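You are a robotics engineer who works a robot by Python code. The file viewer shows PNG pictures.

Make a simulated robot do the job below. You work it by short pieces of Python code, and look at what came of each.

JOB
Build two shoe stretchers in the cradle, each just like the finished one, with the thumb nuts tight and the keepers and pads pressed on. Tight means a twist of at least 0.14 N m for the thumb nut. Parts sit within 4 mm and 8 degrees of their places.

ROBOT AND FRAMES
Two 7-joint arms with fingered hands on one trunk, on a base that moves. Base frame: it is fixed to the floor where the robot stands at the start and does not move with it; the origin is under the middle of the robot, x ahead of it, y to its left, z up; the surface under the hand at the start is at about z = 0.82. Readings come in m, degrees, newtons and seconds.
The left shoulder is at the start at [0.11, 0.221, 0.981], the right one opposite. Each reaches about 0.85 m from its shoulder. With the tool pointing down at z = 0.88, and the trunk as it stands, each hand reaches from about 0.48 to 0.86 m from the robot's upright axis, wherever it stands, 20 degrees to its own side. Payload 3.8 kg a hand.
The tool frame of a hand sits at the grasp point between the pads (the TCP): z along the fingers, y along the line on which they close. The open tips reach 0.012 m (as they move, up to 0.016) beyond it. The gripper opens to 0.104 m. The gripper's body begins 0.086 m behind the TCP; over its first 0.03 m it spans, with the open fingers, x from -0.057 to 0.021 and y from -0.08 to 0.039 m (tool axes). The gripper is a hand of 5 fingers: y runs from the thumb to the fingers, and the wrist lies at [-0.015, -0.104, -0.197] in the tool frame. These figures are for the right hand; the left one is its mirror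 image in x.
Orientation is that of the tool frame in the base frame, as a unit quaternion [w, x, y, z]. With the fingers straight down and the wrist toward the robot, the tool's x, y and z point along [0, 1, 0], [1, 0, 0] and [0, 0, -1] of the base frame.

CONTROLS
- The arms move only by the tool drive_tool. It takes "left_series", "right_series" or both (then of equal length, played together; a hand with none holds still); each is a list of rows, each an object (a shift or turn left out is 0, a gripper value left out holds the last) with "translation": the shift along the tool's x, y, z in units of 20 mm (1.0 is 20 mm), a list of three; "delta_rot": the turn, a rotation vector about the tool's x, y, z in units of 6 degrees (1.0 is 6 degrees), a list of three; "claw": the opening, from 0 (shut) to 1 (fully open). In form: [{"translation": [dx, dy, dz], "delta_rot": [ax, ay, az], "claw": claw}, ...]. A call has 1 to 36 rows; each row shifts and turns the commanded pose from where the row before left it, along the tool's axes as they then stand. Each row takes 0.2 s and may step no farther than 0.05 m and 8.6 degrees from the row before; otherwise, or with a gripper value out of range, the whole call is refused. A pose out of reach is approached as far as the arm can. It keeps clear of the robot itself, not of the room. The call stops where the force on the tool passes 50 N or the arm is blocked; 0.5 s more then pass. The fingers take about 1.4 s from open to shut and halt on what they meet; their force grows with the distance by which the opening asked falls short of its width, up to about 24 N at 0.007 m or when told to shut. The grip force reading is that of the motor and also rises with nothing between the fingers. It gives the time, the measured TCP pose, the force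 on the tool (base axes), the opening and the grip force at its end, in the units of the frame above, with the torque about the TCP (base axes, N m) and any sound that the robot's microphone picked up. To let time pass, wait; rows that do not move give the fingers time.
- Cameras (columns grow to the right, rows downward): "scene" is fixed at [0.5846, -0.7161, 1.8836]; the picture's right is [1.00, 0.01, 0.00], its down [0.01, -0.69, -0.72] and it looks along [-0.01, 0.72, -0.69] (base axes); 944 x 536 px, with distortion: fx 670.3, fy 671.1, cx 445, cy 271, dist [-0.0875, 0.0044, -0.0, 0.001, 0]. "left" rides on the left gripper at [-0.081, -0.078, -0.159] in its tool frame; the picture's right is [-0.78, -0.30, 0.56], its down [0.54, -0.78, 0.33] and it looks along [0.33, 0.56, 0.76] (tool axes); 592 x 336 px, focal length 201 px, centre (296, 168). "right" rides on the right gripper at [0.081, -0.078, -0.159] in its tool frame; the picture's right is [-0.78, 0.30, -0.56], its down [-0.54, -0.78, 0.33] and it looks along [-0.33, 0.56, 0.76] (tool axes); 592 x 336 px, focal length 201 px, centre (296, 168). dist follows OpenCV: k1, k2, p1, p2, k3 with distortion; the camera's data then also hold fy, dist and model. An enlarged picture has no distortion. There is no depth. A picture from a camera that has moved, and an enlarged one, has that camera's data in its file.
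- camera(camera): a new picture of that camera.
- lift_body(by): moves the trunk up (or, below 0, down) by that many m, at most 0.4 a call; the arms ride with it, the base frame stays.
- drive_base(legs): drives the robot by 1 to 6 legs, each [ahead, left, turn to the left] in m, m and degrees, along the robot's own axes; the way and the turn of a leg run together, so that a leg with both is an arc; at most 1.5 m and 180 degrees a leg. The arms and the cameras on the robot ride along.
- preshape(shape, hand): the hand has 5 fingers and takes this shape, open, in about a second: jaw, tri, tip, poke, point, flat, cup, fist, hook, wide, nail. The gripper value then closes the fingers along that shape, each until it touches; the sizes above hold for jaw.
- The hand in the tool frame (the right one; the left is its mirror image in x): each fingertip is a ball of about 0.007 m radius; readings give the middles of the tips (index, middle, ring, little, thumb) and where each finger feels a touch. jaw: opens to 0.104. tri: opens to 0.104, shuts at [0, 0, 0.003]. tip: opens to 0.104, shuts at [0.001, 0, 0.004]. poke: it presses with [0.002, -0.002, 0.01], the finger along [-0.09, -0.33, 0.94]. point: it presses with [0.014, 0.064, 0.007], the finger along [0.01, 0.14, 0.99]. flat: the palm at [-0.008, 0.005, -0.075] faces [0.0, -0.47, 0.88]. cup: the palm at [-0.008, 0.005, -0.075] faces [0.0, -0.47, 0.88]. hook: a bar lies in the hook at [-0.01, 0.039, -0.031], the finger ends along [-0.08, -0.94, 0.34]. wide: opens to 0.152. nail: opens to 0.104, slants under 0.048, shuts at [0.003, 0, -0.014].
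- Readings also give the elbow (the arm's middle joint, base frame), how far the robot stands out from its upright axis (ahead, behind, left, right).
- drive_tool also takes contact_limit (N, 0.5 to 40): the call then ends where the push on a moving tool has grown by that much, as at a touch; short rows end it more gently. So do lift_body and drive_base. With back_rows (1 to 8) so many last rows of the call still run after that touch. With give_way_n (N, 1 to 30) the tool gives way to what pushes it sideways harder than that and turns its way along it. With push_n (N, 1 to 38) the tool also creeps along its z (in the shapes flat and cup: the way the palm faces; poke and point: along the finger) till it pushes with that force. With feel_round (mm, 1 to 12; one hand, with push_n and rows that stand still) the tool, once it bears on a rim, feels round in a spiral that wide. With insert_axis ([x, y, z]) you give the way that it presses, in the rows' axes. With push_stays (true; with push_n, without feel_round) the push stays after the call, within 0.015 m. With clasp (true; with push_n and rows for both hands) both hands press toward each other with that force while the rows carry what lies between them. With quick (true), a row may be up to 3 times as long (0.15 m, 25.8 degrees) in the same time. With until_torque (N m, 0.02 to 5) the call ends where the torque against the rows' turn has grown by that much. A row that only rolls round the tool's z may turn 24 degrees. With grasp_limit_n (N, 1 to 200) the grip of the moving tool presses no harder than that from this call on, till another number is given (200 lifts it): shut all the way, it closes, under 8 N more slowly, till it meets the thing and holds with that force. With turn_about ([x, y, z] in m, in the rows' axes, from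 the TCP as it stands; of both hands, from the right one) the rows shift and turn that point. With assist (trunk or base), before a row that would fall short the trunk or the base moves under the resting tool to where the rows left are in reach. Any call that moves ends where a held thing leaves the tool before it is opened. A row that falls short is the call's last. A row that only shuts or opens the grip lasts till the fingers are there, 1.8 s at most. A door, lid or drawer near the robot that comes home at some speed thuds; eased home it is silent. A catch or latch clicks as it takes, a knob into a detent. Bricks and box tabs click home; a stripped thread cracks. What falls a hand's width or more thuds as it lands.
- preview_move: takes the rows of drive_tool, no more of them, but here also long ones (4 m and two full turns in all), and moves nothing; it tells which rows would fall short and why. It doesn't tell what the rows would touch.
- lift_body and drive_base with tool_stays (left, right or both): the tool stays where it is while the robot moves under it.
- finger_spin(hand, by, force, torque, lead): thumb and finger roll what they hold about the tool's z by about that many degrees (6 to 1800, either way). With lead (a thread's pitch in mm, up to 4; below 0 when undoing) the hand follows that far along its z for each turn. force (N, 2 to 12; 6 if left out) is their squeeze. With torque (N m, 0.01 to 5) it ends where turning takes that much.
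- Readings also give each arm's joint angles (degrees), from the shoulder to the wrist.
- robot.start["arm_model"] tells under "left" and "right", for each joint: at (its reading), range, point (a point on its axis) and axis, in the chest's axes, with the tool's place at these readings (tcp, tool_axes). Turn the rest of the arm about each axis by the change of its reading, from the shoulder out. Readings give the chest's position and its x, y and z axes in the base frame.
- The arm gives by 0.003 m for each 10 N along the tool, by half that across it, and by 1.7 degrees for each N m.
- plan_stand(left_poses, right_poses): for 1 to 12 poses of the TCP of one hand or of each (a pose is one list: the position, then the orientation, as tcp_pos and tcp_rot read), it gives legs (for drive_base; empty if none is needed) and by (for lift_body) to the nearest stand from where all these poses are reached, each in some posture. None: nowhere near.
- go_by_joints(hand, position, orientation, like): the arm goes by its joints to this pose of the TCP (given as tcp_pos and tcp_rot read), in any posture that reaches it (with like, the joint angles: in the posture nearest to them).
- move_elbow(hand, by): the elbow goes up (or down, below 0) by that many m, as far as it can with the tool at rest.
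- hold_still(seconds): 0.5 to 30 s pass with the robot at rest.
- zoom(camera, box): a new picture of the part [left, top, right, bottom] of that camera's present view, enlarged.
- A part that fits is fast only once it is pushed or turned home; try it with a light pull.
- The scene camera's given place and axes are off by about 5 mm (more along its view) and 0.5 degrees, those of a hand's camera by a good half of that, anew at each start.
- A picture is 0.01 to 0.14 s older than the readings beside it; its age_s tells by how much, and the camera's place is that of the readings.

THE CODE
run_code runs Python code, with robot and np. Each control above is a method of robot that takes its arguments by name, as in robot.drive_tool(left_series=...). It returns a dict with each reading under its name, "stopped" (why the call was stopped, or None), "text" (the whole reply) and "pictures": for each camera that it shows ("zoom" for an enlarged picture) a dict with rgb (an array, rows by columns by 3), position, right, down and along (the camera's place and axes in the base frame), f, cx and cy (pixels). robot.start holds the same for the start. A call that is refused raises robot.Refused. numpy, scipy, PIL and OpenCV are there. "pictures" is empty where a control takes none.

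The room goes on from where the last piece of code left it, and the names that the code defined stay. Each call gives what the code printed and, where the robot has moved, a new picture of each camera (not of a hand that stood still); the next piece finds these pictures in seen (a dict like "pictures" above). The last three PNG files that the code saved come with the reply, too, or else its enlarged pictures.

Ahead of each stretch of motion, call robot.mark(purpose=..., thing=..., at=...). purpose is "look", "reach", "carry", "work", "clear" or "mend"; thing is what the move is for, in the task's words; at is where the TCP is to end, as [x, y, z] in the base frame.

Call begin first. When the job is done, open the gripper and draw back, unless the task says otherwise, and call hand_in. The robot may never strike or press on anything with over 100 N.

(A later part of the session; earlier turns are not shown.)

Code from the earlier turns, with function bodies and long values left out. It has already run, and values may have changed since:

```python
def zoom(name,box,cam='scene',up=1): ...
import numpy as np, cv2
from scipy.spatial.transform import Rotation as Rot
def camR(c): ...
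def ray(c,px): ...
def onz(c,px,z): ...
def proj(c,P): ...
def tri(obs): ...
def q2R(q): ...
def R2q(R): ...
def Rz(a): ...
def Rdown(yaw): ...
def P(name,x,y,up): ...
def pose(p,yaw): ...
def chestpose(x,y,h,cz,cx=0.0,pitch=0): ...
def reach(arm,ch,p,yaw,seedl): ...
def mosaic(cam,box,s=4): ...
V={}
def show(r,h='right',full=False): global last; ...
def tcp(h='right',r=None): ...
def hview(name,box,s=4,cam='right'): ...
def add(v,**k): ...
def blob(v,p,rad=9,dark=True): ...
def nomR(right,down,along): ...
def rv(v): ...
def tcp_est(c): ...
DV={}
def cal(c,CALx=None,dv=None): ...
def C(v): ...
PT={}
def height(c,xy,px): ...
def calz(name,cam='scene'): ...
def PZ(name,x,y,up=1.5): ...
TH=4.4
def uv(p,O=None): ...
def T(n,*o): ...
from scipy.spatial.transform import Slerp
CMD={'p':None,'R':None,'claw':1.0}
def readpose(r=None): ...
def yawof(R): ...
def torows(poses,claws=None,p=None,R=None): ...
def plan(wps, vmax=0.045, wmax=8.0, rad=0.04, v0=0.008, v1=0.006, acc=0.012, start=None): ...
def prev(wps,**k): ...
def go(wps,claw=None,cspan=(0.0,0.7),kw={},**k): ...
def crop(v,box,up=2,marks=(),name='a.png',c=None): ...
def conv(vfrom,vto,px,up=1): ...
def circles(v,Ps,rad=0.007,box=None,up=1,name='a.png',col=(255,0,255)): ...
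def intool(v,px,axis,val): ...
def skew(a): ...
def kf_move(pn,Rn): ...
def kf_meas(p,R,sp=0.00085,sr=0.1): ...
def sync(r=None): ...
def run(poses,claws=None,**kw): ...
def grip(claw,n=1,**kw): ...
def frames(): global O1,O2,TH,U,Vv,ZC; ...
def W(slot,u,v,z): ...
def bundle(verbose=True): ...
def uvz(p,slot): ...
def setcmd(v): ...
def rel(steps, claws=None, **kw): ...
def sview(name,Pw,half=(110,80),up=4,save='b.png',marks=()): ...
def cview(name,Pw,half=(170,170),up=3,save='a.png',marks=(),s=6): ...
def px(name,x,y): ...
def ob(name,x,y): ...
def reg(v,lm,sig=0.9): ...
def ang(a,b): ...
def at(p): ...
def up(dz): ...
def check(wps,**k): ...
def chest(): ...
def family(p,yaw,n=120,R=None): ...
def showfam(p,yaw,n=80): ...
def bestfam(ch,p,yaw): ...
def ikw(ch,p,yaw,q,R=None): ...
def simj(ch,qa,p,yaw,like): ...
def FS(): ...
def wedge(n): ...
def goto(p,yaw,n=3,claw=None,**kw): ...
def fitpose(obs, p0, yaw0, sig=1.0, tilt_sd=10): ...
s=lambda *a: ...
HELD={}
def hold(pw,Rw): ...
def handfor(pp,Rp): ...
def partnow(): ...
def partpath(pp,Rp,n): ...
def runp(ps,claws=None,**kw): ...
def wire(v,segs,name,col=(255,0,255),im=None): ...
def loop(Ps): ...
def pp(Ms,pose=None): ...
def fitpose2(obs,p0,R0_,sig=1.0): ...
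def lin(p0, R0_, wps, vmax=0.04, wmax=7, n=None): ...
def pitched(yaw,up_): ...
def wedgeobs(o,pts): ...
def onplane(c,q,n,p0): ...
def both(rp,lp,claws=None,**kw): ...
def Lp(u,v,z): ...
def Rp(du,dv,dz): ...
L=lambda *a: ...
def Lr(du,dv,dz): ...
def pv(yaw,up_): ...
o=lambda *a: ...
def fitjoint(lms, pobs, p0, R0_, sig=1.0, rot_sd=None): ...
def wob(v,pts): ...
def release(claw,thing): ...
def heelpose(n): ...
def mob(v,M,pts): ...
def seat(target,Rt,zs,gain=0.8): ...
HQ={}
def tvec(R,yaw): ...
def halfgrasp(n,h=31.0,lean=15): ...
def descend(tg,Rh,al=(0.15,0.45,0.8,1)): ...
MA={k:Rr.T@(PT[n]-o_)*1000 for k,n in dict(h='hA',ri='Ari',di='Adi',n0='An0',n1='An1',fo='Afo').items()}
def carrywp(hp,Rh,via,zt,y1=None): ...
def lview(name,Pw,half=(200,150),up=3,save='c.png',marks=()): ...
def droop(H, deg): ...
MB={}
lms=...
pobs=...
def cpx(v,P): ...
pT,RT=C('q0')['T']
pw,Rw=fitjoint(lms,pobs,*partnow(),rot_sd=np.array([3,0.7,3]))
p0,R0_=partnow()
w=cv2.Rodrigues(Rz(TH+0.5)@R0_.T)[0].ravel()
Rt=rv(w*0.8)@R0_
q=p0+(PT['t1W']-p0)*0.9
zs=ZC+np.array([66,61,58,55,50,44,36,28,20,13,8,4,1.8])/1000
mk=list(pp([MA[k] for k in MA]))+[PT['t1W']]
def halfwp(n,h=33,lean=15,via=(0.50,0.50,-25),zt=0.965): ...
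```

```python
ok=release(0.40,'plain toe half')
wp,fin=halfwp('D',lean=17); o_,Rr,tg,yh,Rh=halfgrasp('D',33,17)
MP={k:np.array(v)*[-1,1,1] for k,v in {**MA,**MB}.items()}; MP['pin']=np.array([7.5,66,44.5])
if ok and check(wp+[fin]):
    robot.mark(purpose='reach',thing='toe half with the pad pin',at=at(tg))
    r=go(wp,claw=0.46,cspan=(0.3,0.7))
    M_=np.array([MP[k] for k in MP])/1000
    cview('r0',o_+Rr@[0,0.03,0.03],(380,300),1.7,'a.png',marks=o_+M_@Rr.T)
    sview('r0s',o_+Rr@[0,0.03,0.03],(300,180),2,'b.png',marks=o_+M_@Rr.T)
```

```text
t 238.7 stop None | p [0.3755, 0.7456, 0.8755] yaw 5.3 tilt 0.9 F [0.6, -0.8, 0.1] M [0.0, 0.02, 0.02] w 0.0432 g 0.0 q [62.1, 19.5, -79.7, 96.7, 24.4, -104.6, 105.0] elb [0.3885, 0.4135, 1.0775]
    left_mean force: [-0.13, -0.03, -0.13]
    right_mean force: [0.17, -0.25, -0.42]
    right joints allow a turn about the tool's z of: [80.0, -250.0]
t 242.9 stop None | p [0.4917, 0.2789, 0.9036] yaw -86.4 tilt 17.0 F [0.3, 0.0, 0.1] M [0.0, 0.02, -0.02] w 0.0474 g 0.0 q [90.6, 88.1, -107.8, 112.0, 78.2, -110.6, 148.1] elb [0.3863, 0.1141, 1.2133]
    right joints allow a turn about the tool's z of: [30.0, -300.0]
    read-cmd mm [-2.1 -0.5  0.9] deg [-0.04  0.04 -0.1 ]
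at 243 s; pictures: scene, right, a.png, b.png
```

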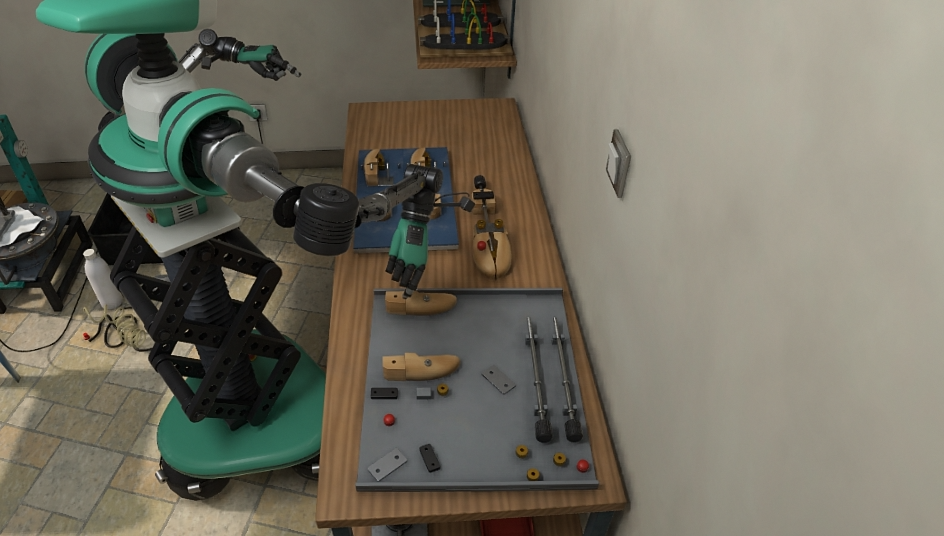

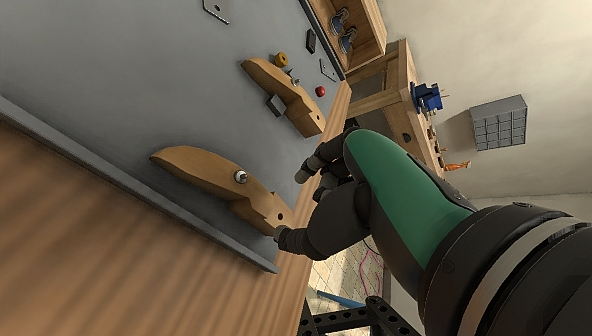

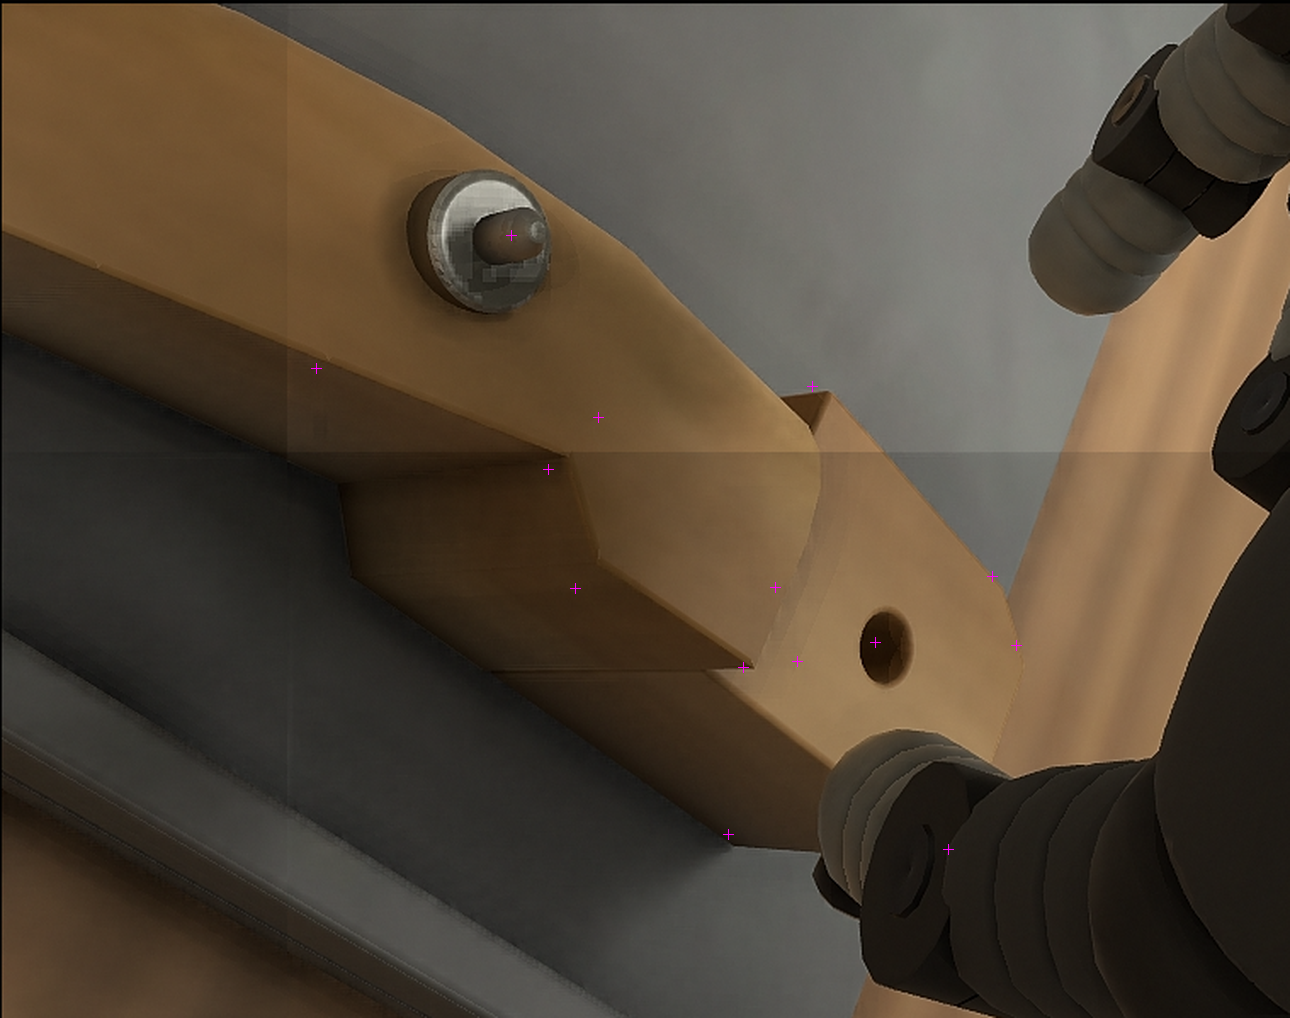

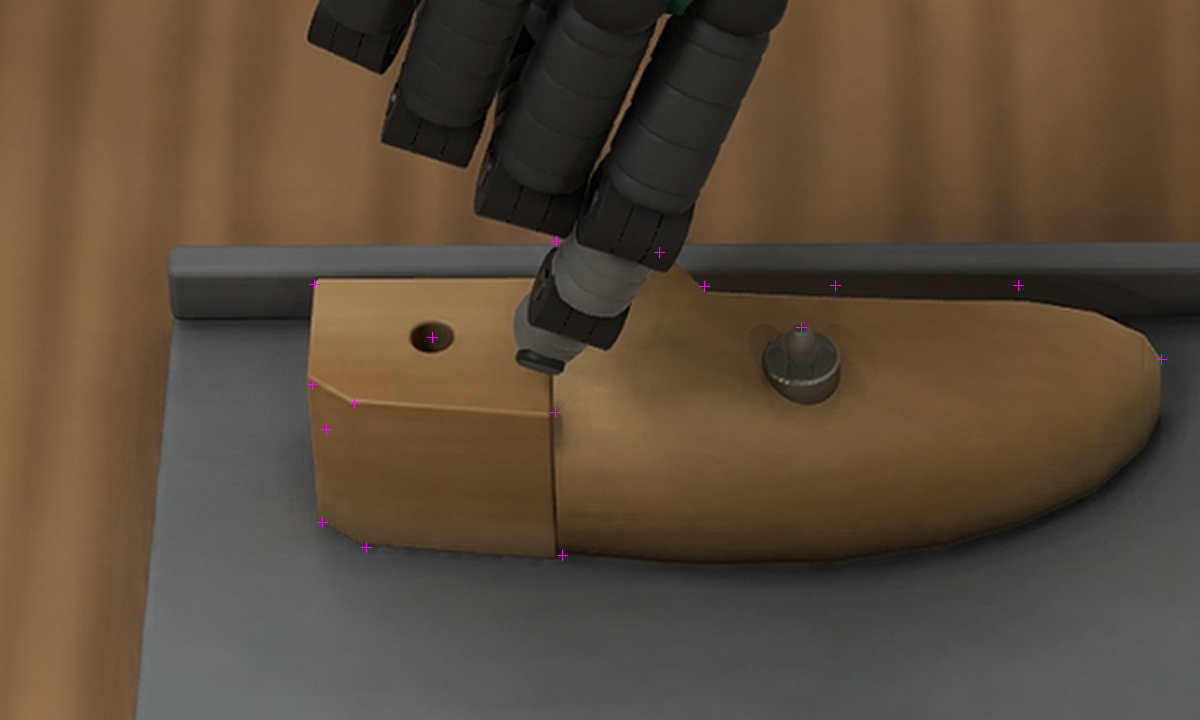

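```python
pobs=[('r0',MP['h'],(886,647)),('r0',MP['di'],(754,668)),('r0',MP['fo'],(828,391)),('r0',MP['rib'],(733,845)),('r0',MP['n1'],(567,455)),('r0',MP['rot'],(1003,590)),('r0s',MP['h'],(432,337)),('r0s',MP['ri'],(315,279)),('r0s',MP['fo'],(552,414)),('r0s',MP['fob'],(557,558)),('r0s',MP['rot'],(354,401)),('r0s',MP['n1'],(708,292))]
pw,Rw=fitjoint([],pobs,o_,Rr,rot_sd=np.array([0.05,0.05,5])); print((pw-o_)*1000, np.degrees(np.arctan2(Rw[1,0],Rw[0,0])))
def inpart(P): return (Rw.T@(P-pw)*1000)
for k,q in [('n1b',(338,487)),('n0b',(352,576)),('dib',(497,672)),('rib',(733,845))]:
    m=inpart(onz(C('r0'),px('r0',*q),pw[2])); print(k,m.round(1)); MP[k+'_']=m
for k,q in [('n1',(567,455)),('n0',(598,558)),('di',(754,668)),('di2',(706,671))]:
    b=MP[k[:2]+'b_']; Pb=pw+Rw@b/1000; print(k,(height(C('r0'),Pb,px('r0',*q))-pw[2])*1000)
t_=tri([ob('r0',537,231),ob('r0s',801,328)]); print(t_, inpart(t_[0] if isinstance(t_,tuple) else t_))
t_=tri([ob('r0',489,241),ob('r0s',801,357)]); print(t_, inpart(t_[0] if isinstance(t_,tuple) else t_))
```

```text
res [1.3 2.1 1.1 0.7 1.9 0.6 0.5 1.4 0.6 0.9 1.5 0.7] sd [0.2 0.5 0.5] [0.  0.  0.2] dv [array([ 0.5, -0.4, -0.4])] rot [  0.    0.  -92.7]
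[ 0.1275 -0.2888  0.5622] -88.47953494886049
n1b [-7.4 48.6  0. ]
n0b [-14.3  41.9   0. ]
dib [-13.8  20.3   0. ]
rib [-14.6 -21.4  -0. ]
n1 40.494478975740435
n0 42.66516364988937
di 43.54375723619708
di2 36.21862237193329
(array([0.5353, 0.2757, 0.8741]), [0.1, 0.1]) [ 6.4039 66.0499 45.428 ]
(array([0.5353, 0.2757, 0.8666]), [0.0, 0.0]) [ 6.3879 66.0501 37.9664]
at 243 s; pictures: none, as the robot has not moved
```

```python
MP['pin']=np.array([6.4,66.0,46.0]); MP['boss']=np.array([6.4,66.0,38.5]); MP['n1b']=MP['n1b_']; MP['n0b']=MP['n0b_']; MP['n0']=np.array([-14.3,41.9,43.0])
for k in['n1b_','n0b_','dib_','rib_']: MP.pop(k)
HQ['D']=(np.r_[pw[:2],0.8658],1.5); HQ['C']=(HQ['C'][0],3.6)
setcmd('r0'); o_,Rr,tg,yh,Rh=halfgrasp('D',32.5,17)
r=runp(descend(tg,Rh),contact_limit=5)
if not r['stopped']:
    r=grip(0.15,grasp_limit_n=24)
    M_=np.array([MP[k] for k in MP])/1000
    cview('r1',o_+Rr@[0,0.03,0.03],(380,300),1.7,'a.png',marks=o_+M_@Rr.T)
    sview('r1s',o_+Rr@[0,0.03,0.03],(300,180),2,'b.png',marks=o_+M_@Rr.T)
```

```text
t 245.0 stop None | p [0.483, 0.2791, 0.863] yaw -88.4 tilt 17.0 F [-0.1, 0.2, 0.6] M [-0.01, -0.03, 0.0] w 0.0474 g 0.2 q [86.0, 85.6, -110.0, 109.8, 78.1, -104.2, 151.4] elb [0.3916, 0.1206, 1.2064]
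    right joints allow a turn about the tool's z of: [30.0, -300.0]
    read-cmd mm [ 0.8  1.2 -0.9] deg [0.12 0.02 0.1 ]
t 246.3 stop None | p [0.4816, 0.2796, 0.8632] yaw -88.4 tilt 17.0 F [0.7, -1.5, 0.9] M [-0.06, -0.03, -0.02] w 0.0294 g 24.2 q [86.1, 85.7, -110.0, 109.9, 78.1, -104.3, 151.5] elb [0.3916, 0.1206, 1.2064]
    left_mean force: [0.16, 0.03, -0.02]
    right_mean force: [0.07, -0.37, 0.39]
    right_touch: [[0.0053, 0.0169, 0.0043], -, -, -, [-0.0008, -0.0172, 0.002]]
    right joints allow a turn about the tool's z of: [30.0, -300.0]
    tips [0.0059, 0.0199, 0.0044] [-0.0021, -0.021, 0.0029]
at 246 s; pictures: scene, right, a.png, b.png
```

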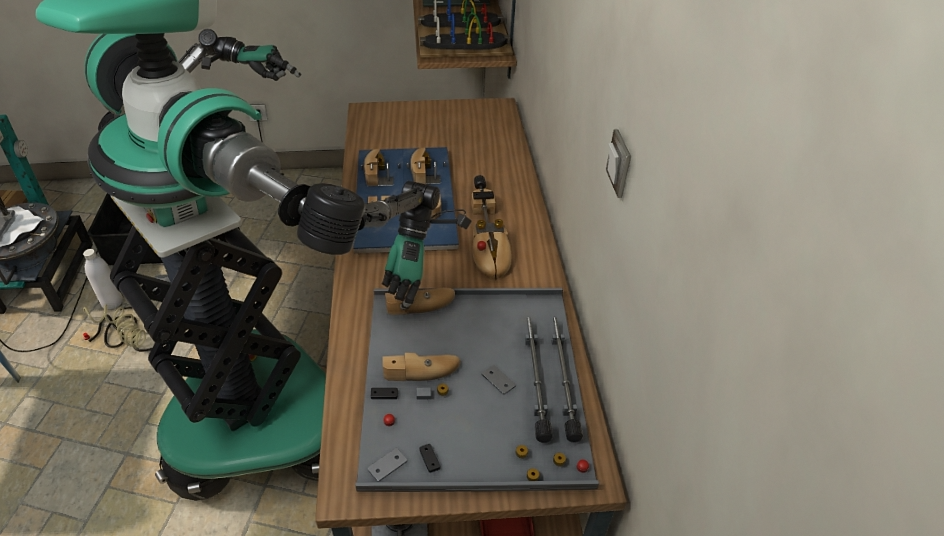

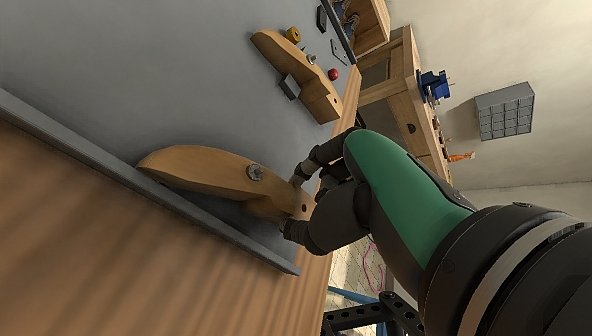

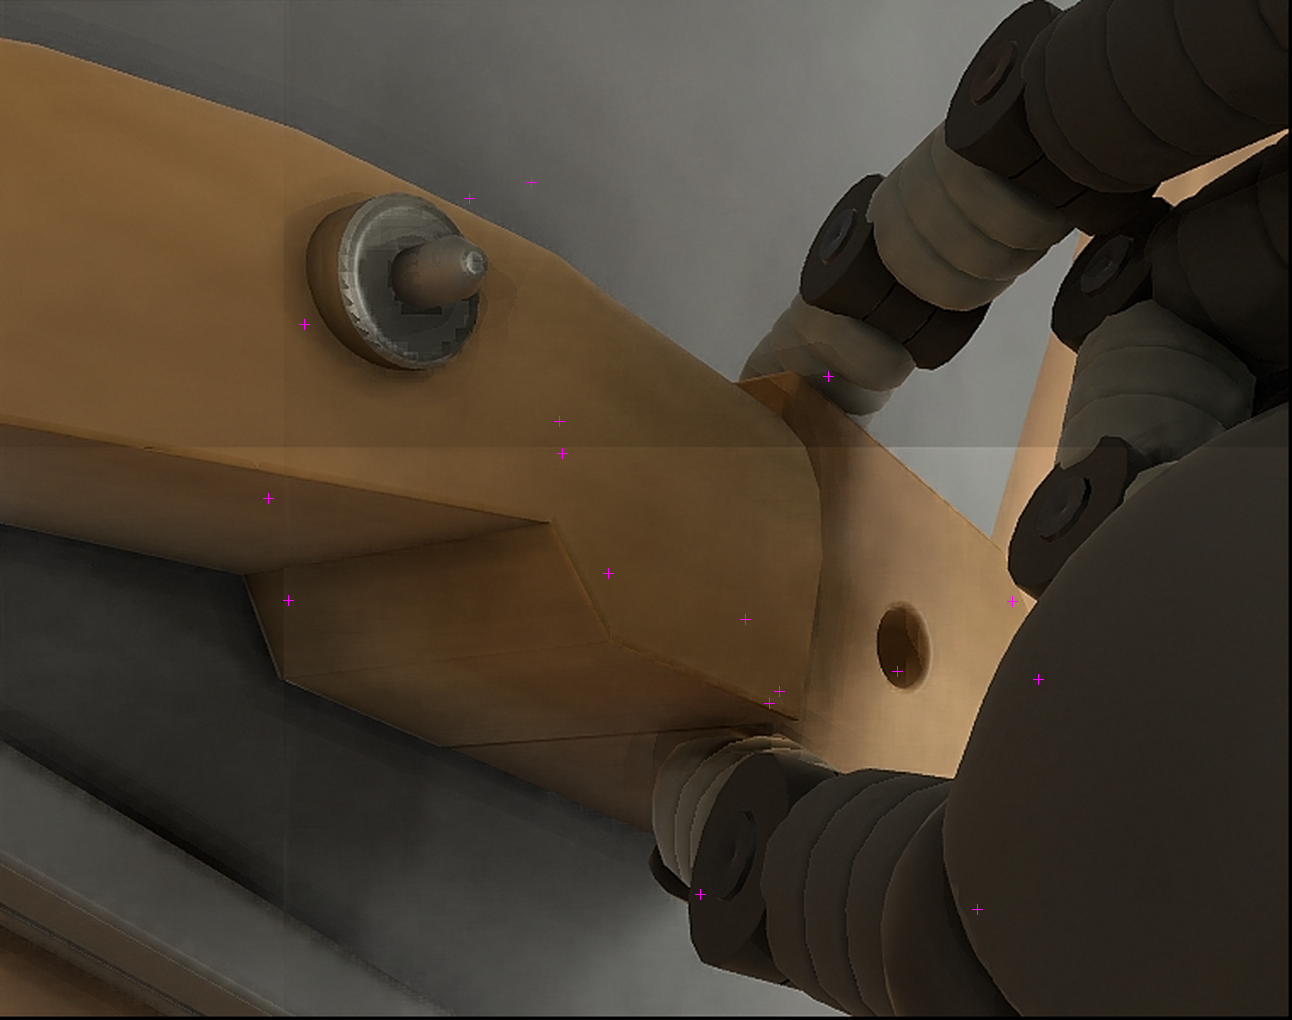

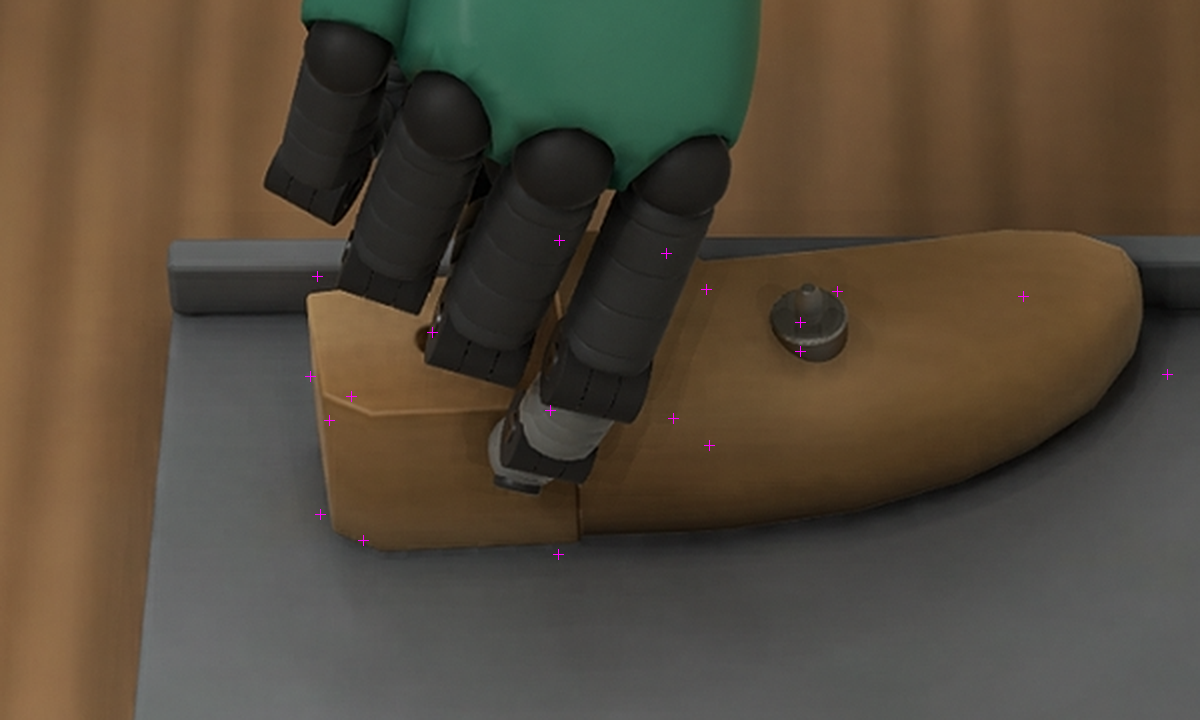

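```python
pobs=[('r1',MP['h'],(904,646)),('r1',MP['pin'],(473,262)),('r1',MP['n1'],(550,521)),('r1',MP['n1b'],(245,573)),('r1',MP['n0b'],(282,679)),('r1',MP['fo'],(797,372)),('r1s',MP['pin'],(808,288)),('r1s',MP['ri'],(308,294)),('r1s',MP['rot'],(371,414)),('r1s',MP['fob'],(579,541))]
pw,Rw=fitjoint([],pobs,o_,Rr,rot_sd=np.array([2,2,15])); print((pw-o_)*1000)
setcmd('r1'); hold(pw,Rw); H0=dict(HELD)
pT,RT=C('r1')['T']; print('pinch in part',(Rw.T@(pT+RT@[0.002,0,0.0035]-pw)*1000).round(1), (Rw.T@RT[:,1]).round(3))
HELD.update(droop(H0,14))
hp,Rh=handfor(PT['t2E']+[0,0,0.016],Rz(TH-0.4)); print(hp,yawof(Rh))
wp=carrywp(hp,Rh,[(0.53,0.50,-40)],0.975)
if check(wp):
    robot.mark(purpose='carry',thing='toe half with the pad pin',at=at(handfor(np.r_[PT['t2E'][:2],ZC+0.008],Rz(TH))[0]))
    r=go(wp,vmax=0.035)
    mk=list(pp([MP[k] for k in MP]))+[PT['t2E']]
    cview('s0',PT['t2E']+[0,0.025,0.02],(380,300),1.7,'a.png',marks=mk)
    sview('s0s',PT['t2E']+[0,0.02,0.02],(200,150),3,'b.png',marks=mk)
    lview('s0l',PT['t2E']+[0,0.04,0.0],(200,150),3,'c.png',marks=mk)
```

```text
res [1.  1.7 2.  2.6 2.3 2.1 0.6 0.4 0.5 0.5] sd [0.2 0.5 0.5] [0.2 0.2 0.2] dv [array([ 0.1, -0.5, -0.5])] rot [  1.5   2.3 -83. ]
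[ 0.5525 -0.5989  0.6222]
pinch in part [ 2.3 13.  30.5] [ 0.985 -0.167  0.041]
[0.5456 0.7557 0.9476] -6.06557089108553
PREVIEW: right hand would fall short: row 14, 15, 16, 17 (row 14: joint 1, 2 at its end (1 is at the shoulder); short by 0.031 m and 4.0 degrees; another posture of the arm reaches the last pose; with assist the robot looks for a place from which the rows are in reach)
right fingertips at the last pose, as now bent (base frame): [[0.567, 0.758, 0.945], [0.542, 0.75, 1.003], [0.537, 0.734, 1.011], [0.535, 0.723, 1.017], [0.526, 0.756, 0.947]]
at 246 s; pictures: scene
```

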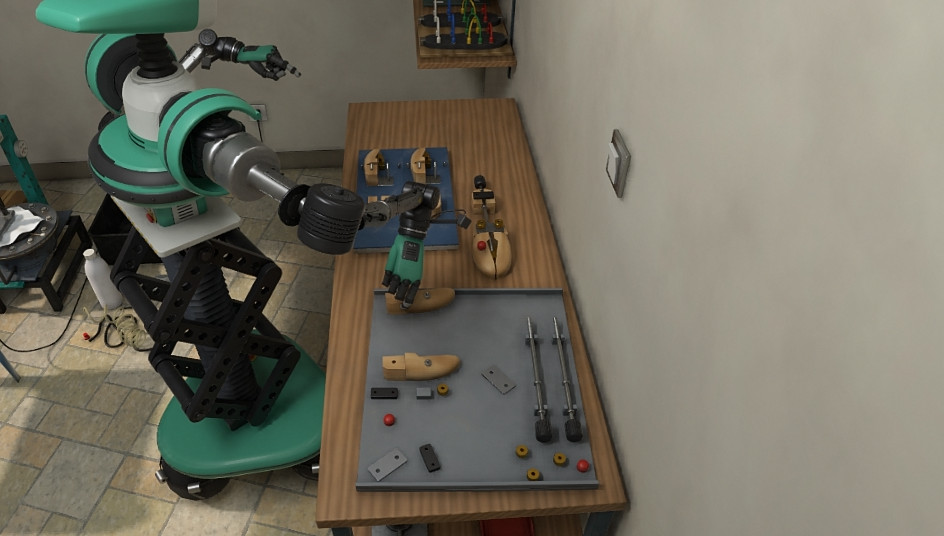

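```python
def cw2(hp,Rh,via,zt):
    y0=CMD['yaw']; y1=yawof(Rh); T0=Rdown(y0).T@CMD['R']; T1=Rdown(y1).T@Rh; sl=Slerp([0,1],Rot.from_matrix([T0,T1]))
    return [(CMD['p']+[0,0,0.045],y0,tvec(CMD['R'],y0))]+[(np.array(q[:3]),q[3],tvec(Rdown(q[3])@sl(q[4]).as_matrix(),q[3])) for q in via]+[(np.r_[hp[:2],zt],y1,tvec(Rh,y1)),(hp,y1,tvec(Rh,y1))]
opts=[[(0.50,0.31,0.955,-55,0.1),(0.54,0.50,0.968,-15,0.6)],[(0.52,0.31,0.955,-60,0.0),(0.56,0.50,0.968,-25,0.3)],[(0.50,0.31,0.955,-45,0.3),(0.54,0.50,0.968,-8,0.8)]]
for v_ in opts: print(check(cw2(hp,Rh,v_,0.968),vmax=0.035))
```

```text
True
True
True
at 246 s; pictures: scene
```

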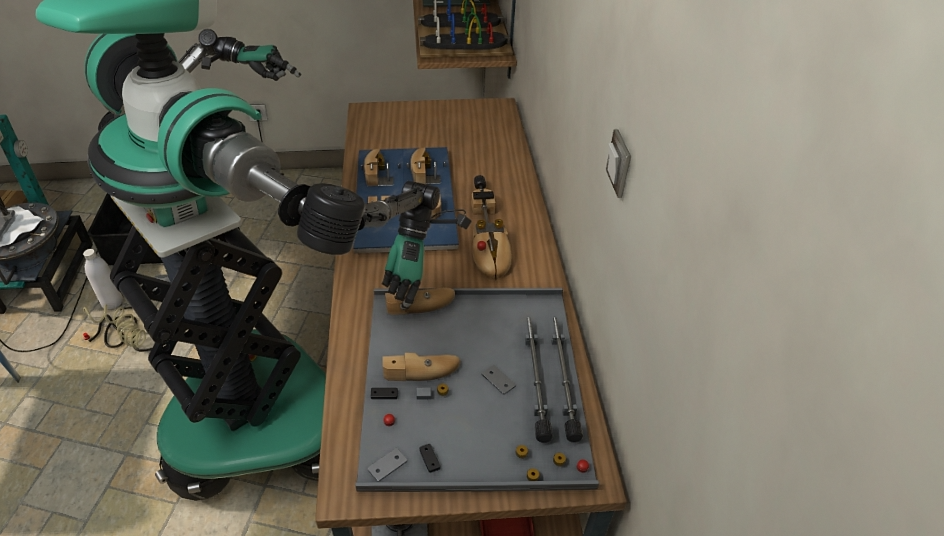

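```python
wp=cw2(hp,Rh,[(0.50,0.31,0.962,-55,0.2),(0.54,0.50,0.97,-13,0.8)],0.97); wp[0]=(CMD['p']+[0,0,0.07],)+wp[0][1:]
if check(wp,vmax=0.035):
    robot.mark(purpose='carry',thing='toe half with the pad pin',at=at(handfor(np.r_[PT['t2E'][:2],ZC+0.008],Rz(TH))[0]))
    r=go(wp,vmax=0.035); print(r['right_fingertips'])
    mk=list(pp([MP[k] for k in MP]))+[PT['t2E']]
    cview('s0',PT['t2E']+[0,0.025,0.02],(380,300),1.7,'a.png',marks=mk)
    sview('s0s',PT['t2E']+[0,0.02,0.02],(200,150),3,'b.png',marks=mk)
    lview('s0l',PT['t2E']+[0,0.04,0.0],(200,150),3,'c.png',marks=mk)
```

```text
t 251.5 stop None | p [0.5474, 0.7544, 0.9487] yaw -6.4 tilt 2.6 F [-0.3, -0.2, -1.5] M [-0.05, 0.0, 0.0] w 0.0253 g 24.0 q [78.5, 20.6, -78.9, 70.7, 37.7, -96.5, 93.8] elb [0.4158, 0.4322, 1.1511]
    right_touch: [[0.0005, 0.0165, 0.0034], -, -, -, [-0.0006, -0.0175, 0.0022]]
    right joints allow a turn about the tool's z of: [40.0, -140.0]
    read-cmd mm [ 1.8 -1.3  1.1] deg [-0.12 -0.32 -0.34]
[[-0.0007, 0.0203, 0.0037], [-0.008, -0.0017, -0.0582], [-0.0249, -0.0037, -0.065], [-0.0378, -0.005, -0.0701], [-0.0004, -0.0217, 0.0021]]
at 251 s; pictures: scene, right, a.png, b.png, c.png
```

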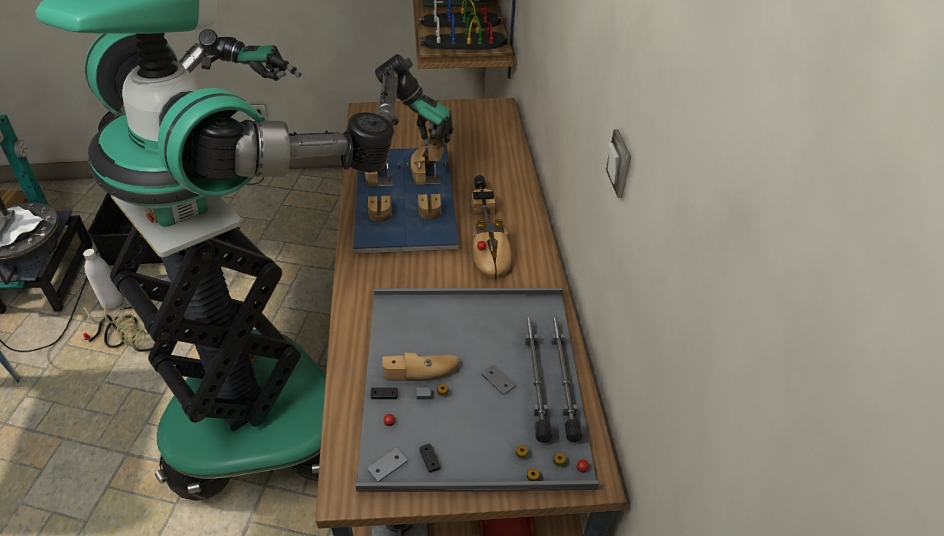

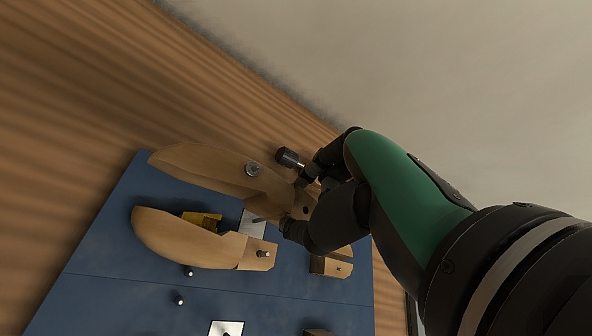

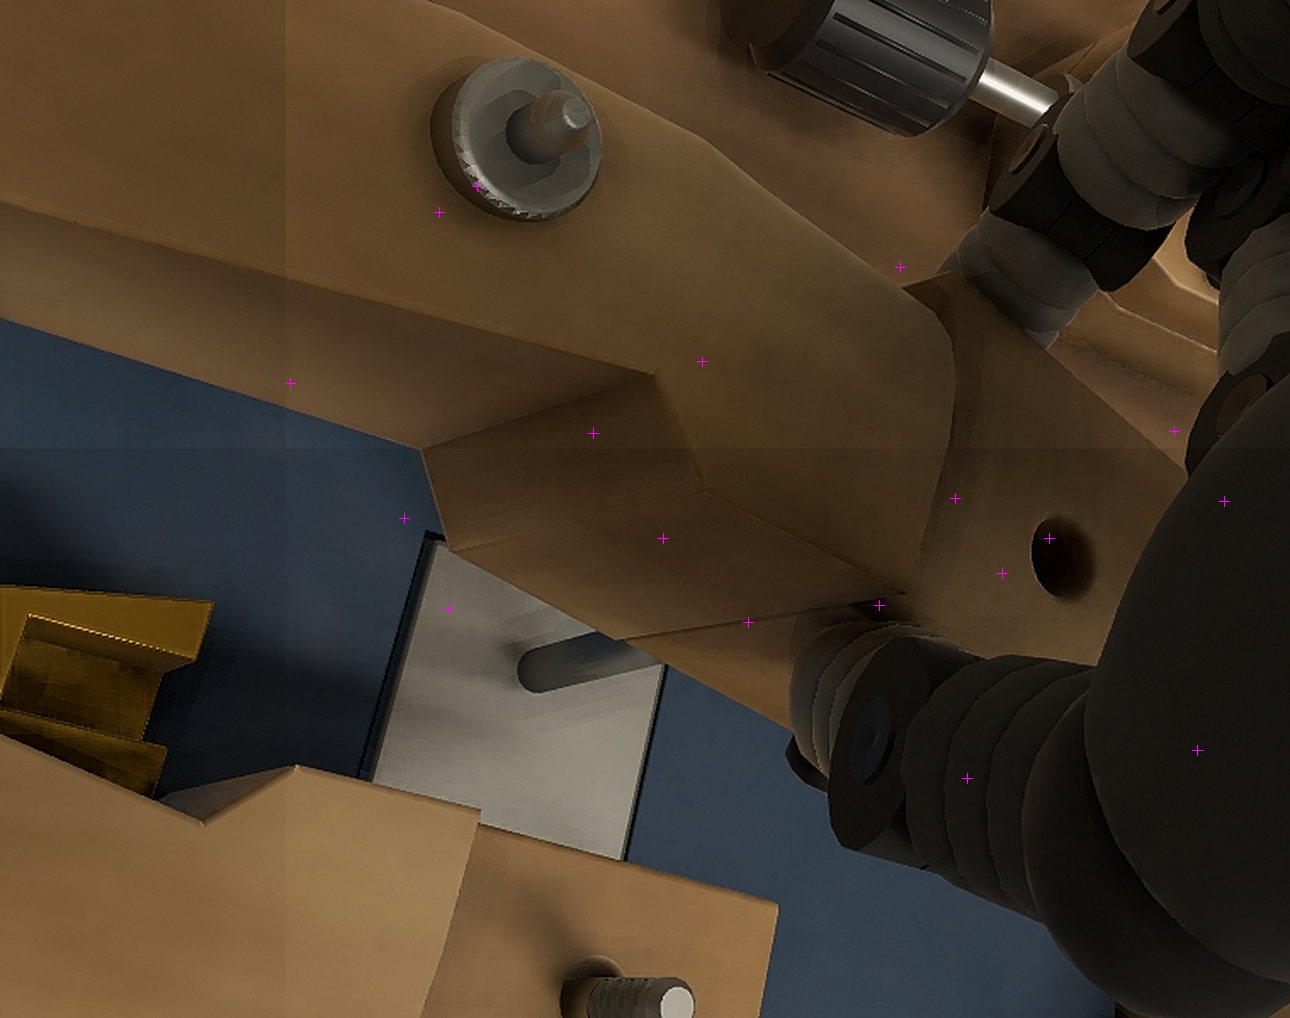

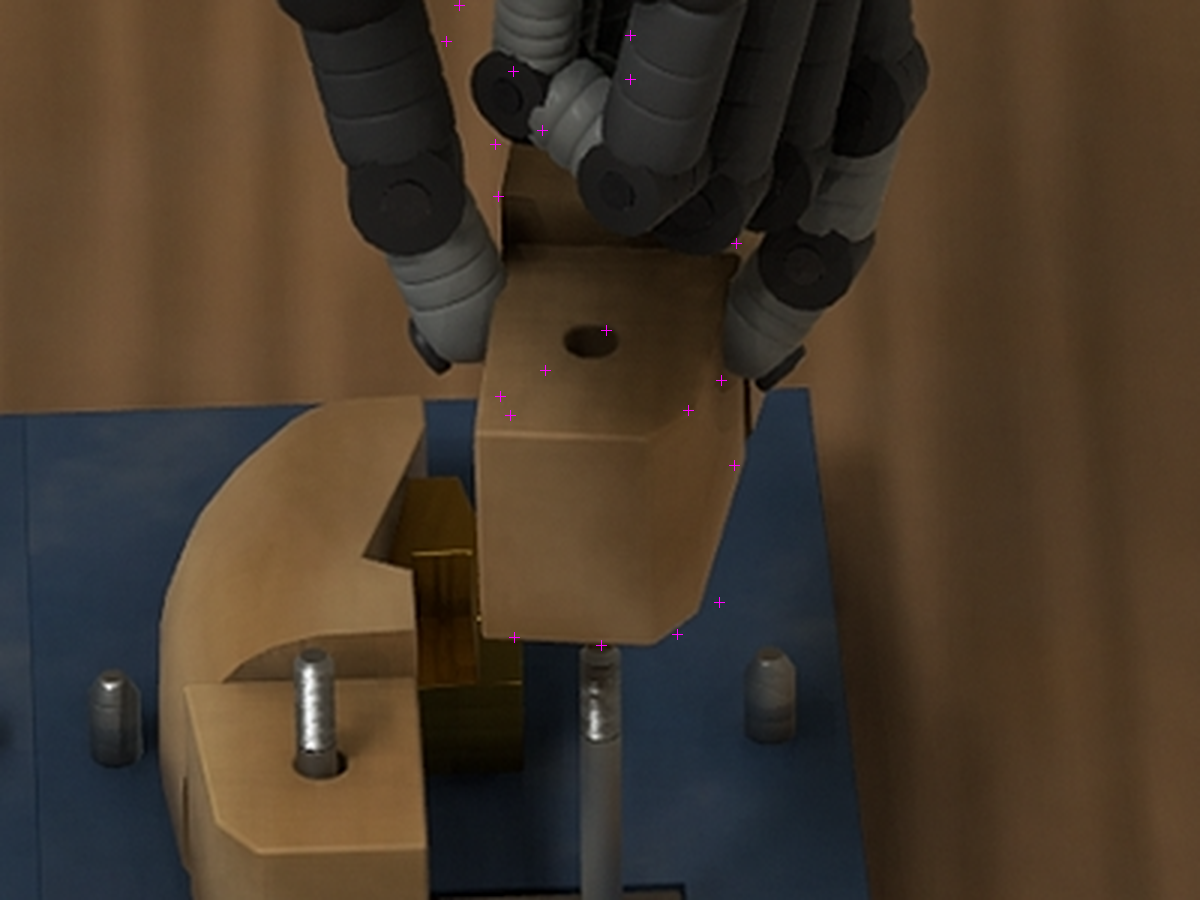

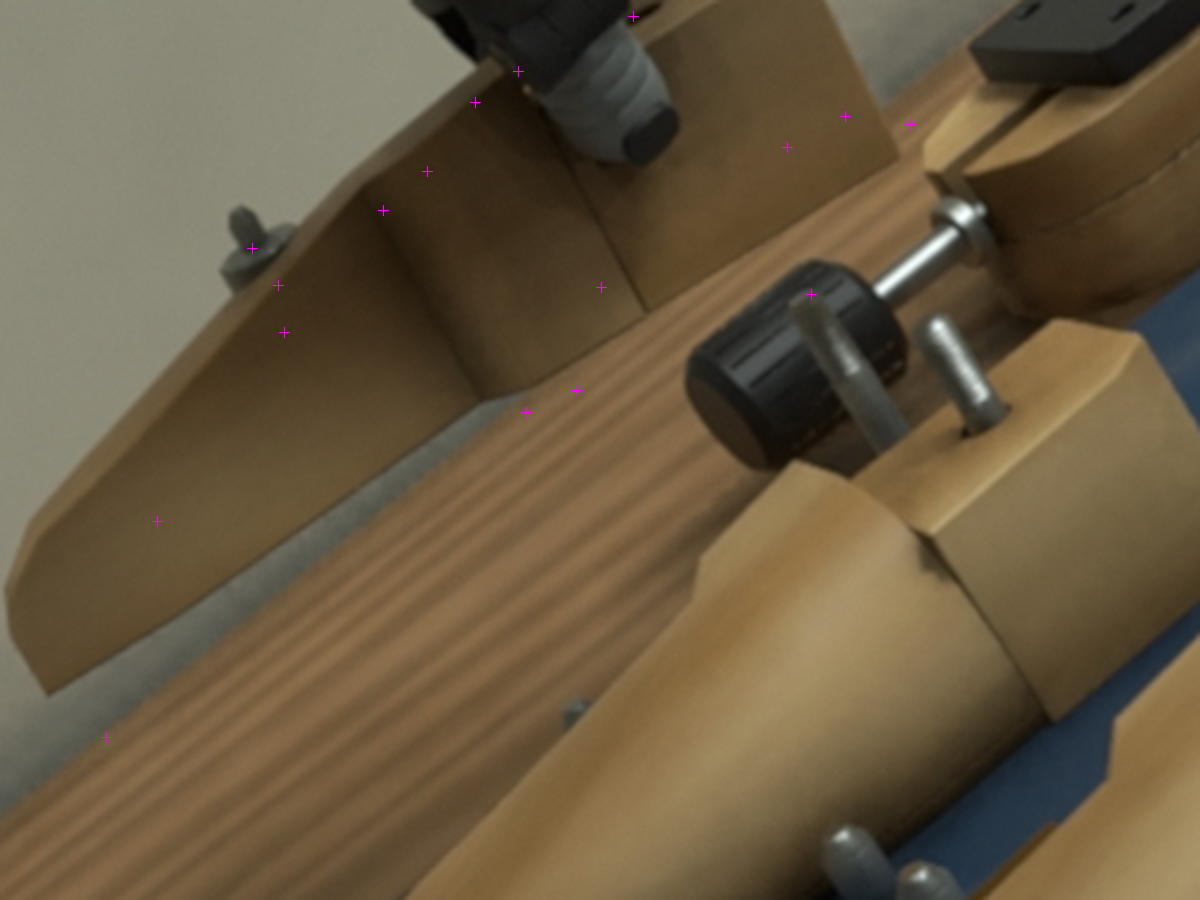

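```python
lms=[('s0','t2W',(677,1002)),('s0','r2NE',(426,531)),('s0','g2rE',(213,602)),('s0l','t2W',(934,319)),('s0l','t2E',(805,300)),('s0l','pn3',(845,833))]
pobs=[('s0',MP['h'],(1063,558)),('s0',MP['pin'],(571,113)),('s0',MP['n1'],(655,374)),('s0',MP['n1b'],(421,449)),('s0',MP['n0b'],(450,551)),('s0',MP['fo'],(948,271)),
('s0s',MP['h'],(591,341)),('s0s',MP['ri'],(476,433)),('s0s',MP['rib'],(483,637)),('s0s',MP['fo'],(738,256)),('s0l',MP['pin'],(239,209)),('s0l',MP['n1b'],(482,401)),('s0l',MP['rib'],(900,158))]
pw,Rw=fitjoint(lms,pobs,*partnow()); print(uvz(pw,2),uvz(PT['t2E'],2))
pT,RT=C('s0')['T']; print('pinch in part',(Rw.T@(pT+RT@[0,0,0.0035]-pw)*1000).round(1), (Rw.T@RT[:,1]).round(3))
print('toe tip bottom',(Rw.T@(onplane(C('s0l'),px('s0l',48,696),Rw[:,2],pw)-pw)*1000).round(1))
```

```text
res [1.4 1.6 1.6 1.5 0.6 2.  1.9 3.2 3.4 2.2 0.7 2.4 0.4 1.  0.3 1.6 0.6 2.3 1.8] sd [0.2 0.2 0.2] [0.2 0.2 0.2] dv [array([-1.3,  0.1, -0.1]), array([ 0.2, -0.3,  0.1])] rot [ 5.1 -0.7 -7.6]
[20.5  0.4 73.2] [21.2 -0.5 57.1]
pinch in part [ 2.4 12.7 31.1] [ 0.999 -0.053  0.003]
toe tip bottom [-15.3 131.6  -0. ]
at 251 s; pictures: none, as the robot has not moved
```

```python
setcmd('s0'); hold(pw,Rw)
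Rt=Rz(TH-0.7); ps=partpath(PT['t2E']+[0,0,0.004],Rt,4)
ps+= [handfor(np.r_[PT['t2E'][:2],ZC+z/1000],Rt) for z in(58,55,50,43,36,29,23,18,14,11)]
r=runp(ps,contact_limit=3.5); print(uvz(partnow()[0],2))
mk=list(pp([MP[k] for k in MP]))+[PT['t2E']]
cview('s1',PT['t2E']+[0,0.025,-0.02],(380,300),1.7,'a.png',marks=mk)
sview('s1s',PT['t2E']+[0,0.02,-0.02],(200,150),3,'b.png',marks=mk)
lview('s1l',PT['t2E']+[0,0.04,-0.02],(200,150),3,'c.png',marks=mk)
```

```text
t 254.9 stop None | p [0.5464, 0.7581, 0.8869] yaw 0.6 tilt 7.6 F [-0.2, -0.2, -0.6] M [-0.06, 0.0, 0.0] w 0.0256 g 24.2 q [74.3, 17.1, -82.0, 63.6, 34.6, -89.3, 87.5] elb [0.3989, 0.4415, 1.1295]
    right_touch: [[-0.0004, 0.0166, 0.0041], -, -, -, [0.0002, -0.017, 0.0033]]
    right joints allow a turn about the tool's z of: [30.0, -120.0]
    read-cmd mm [0.5 0.5 1.4] deg [ 0.05 -0.28  0.09]
[21.5 -0.4 11.3]
at 255 s; pictures: scene, right, a.png, b.png, c.png
```

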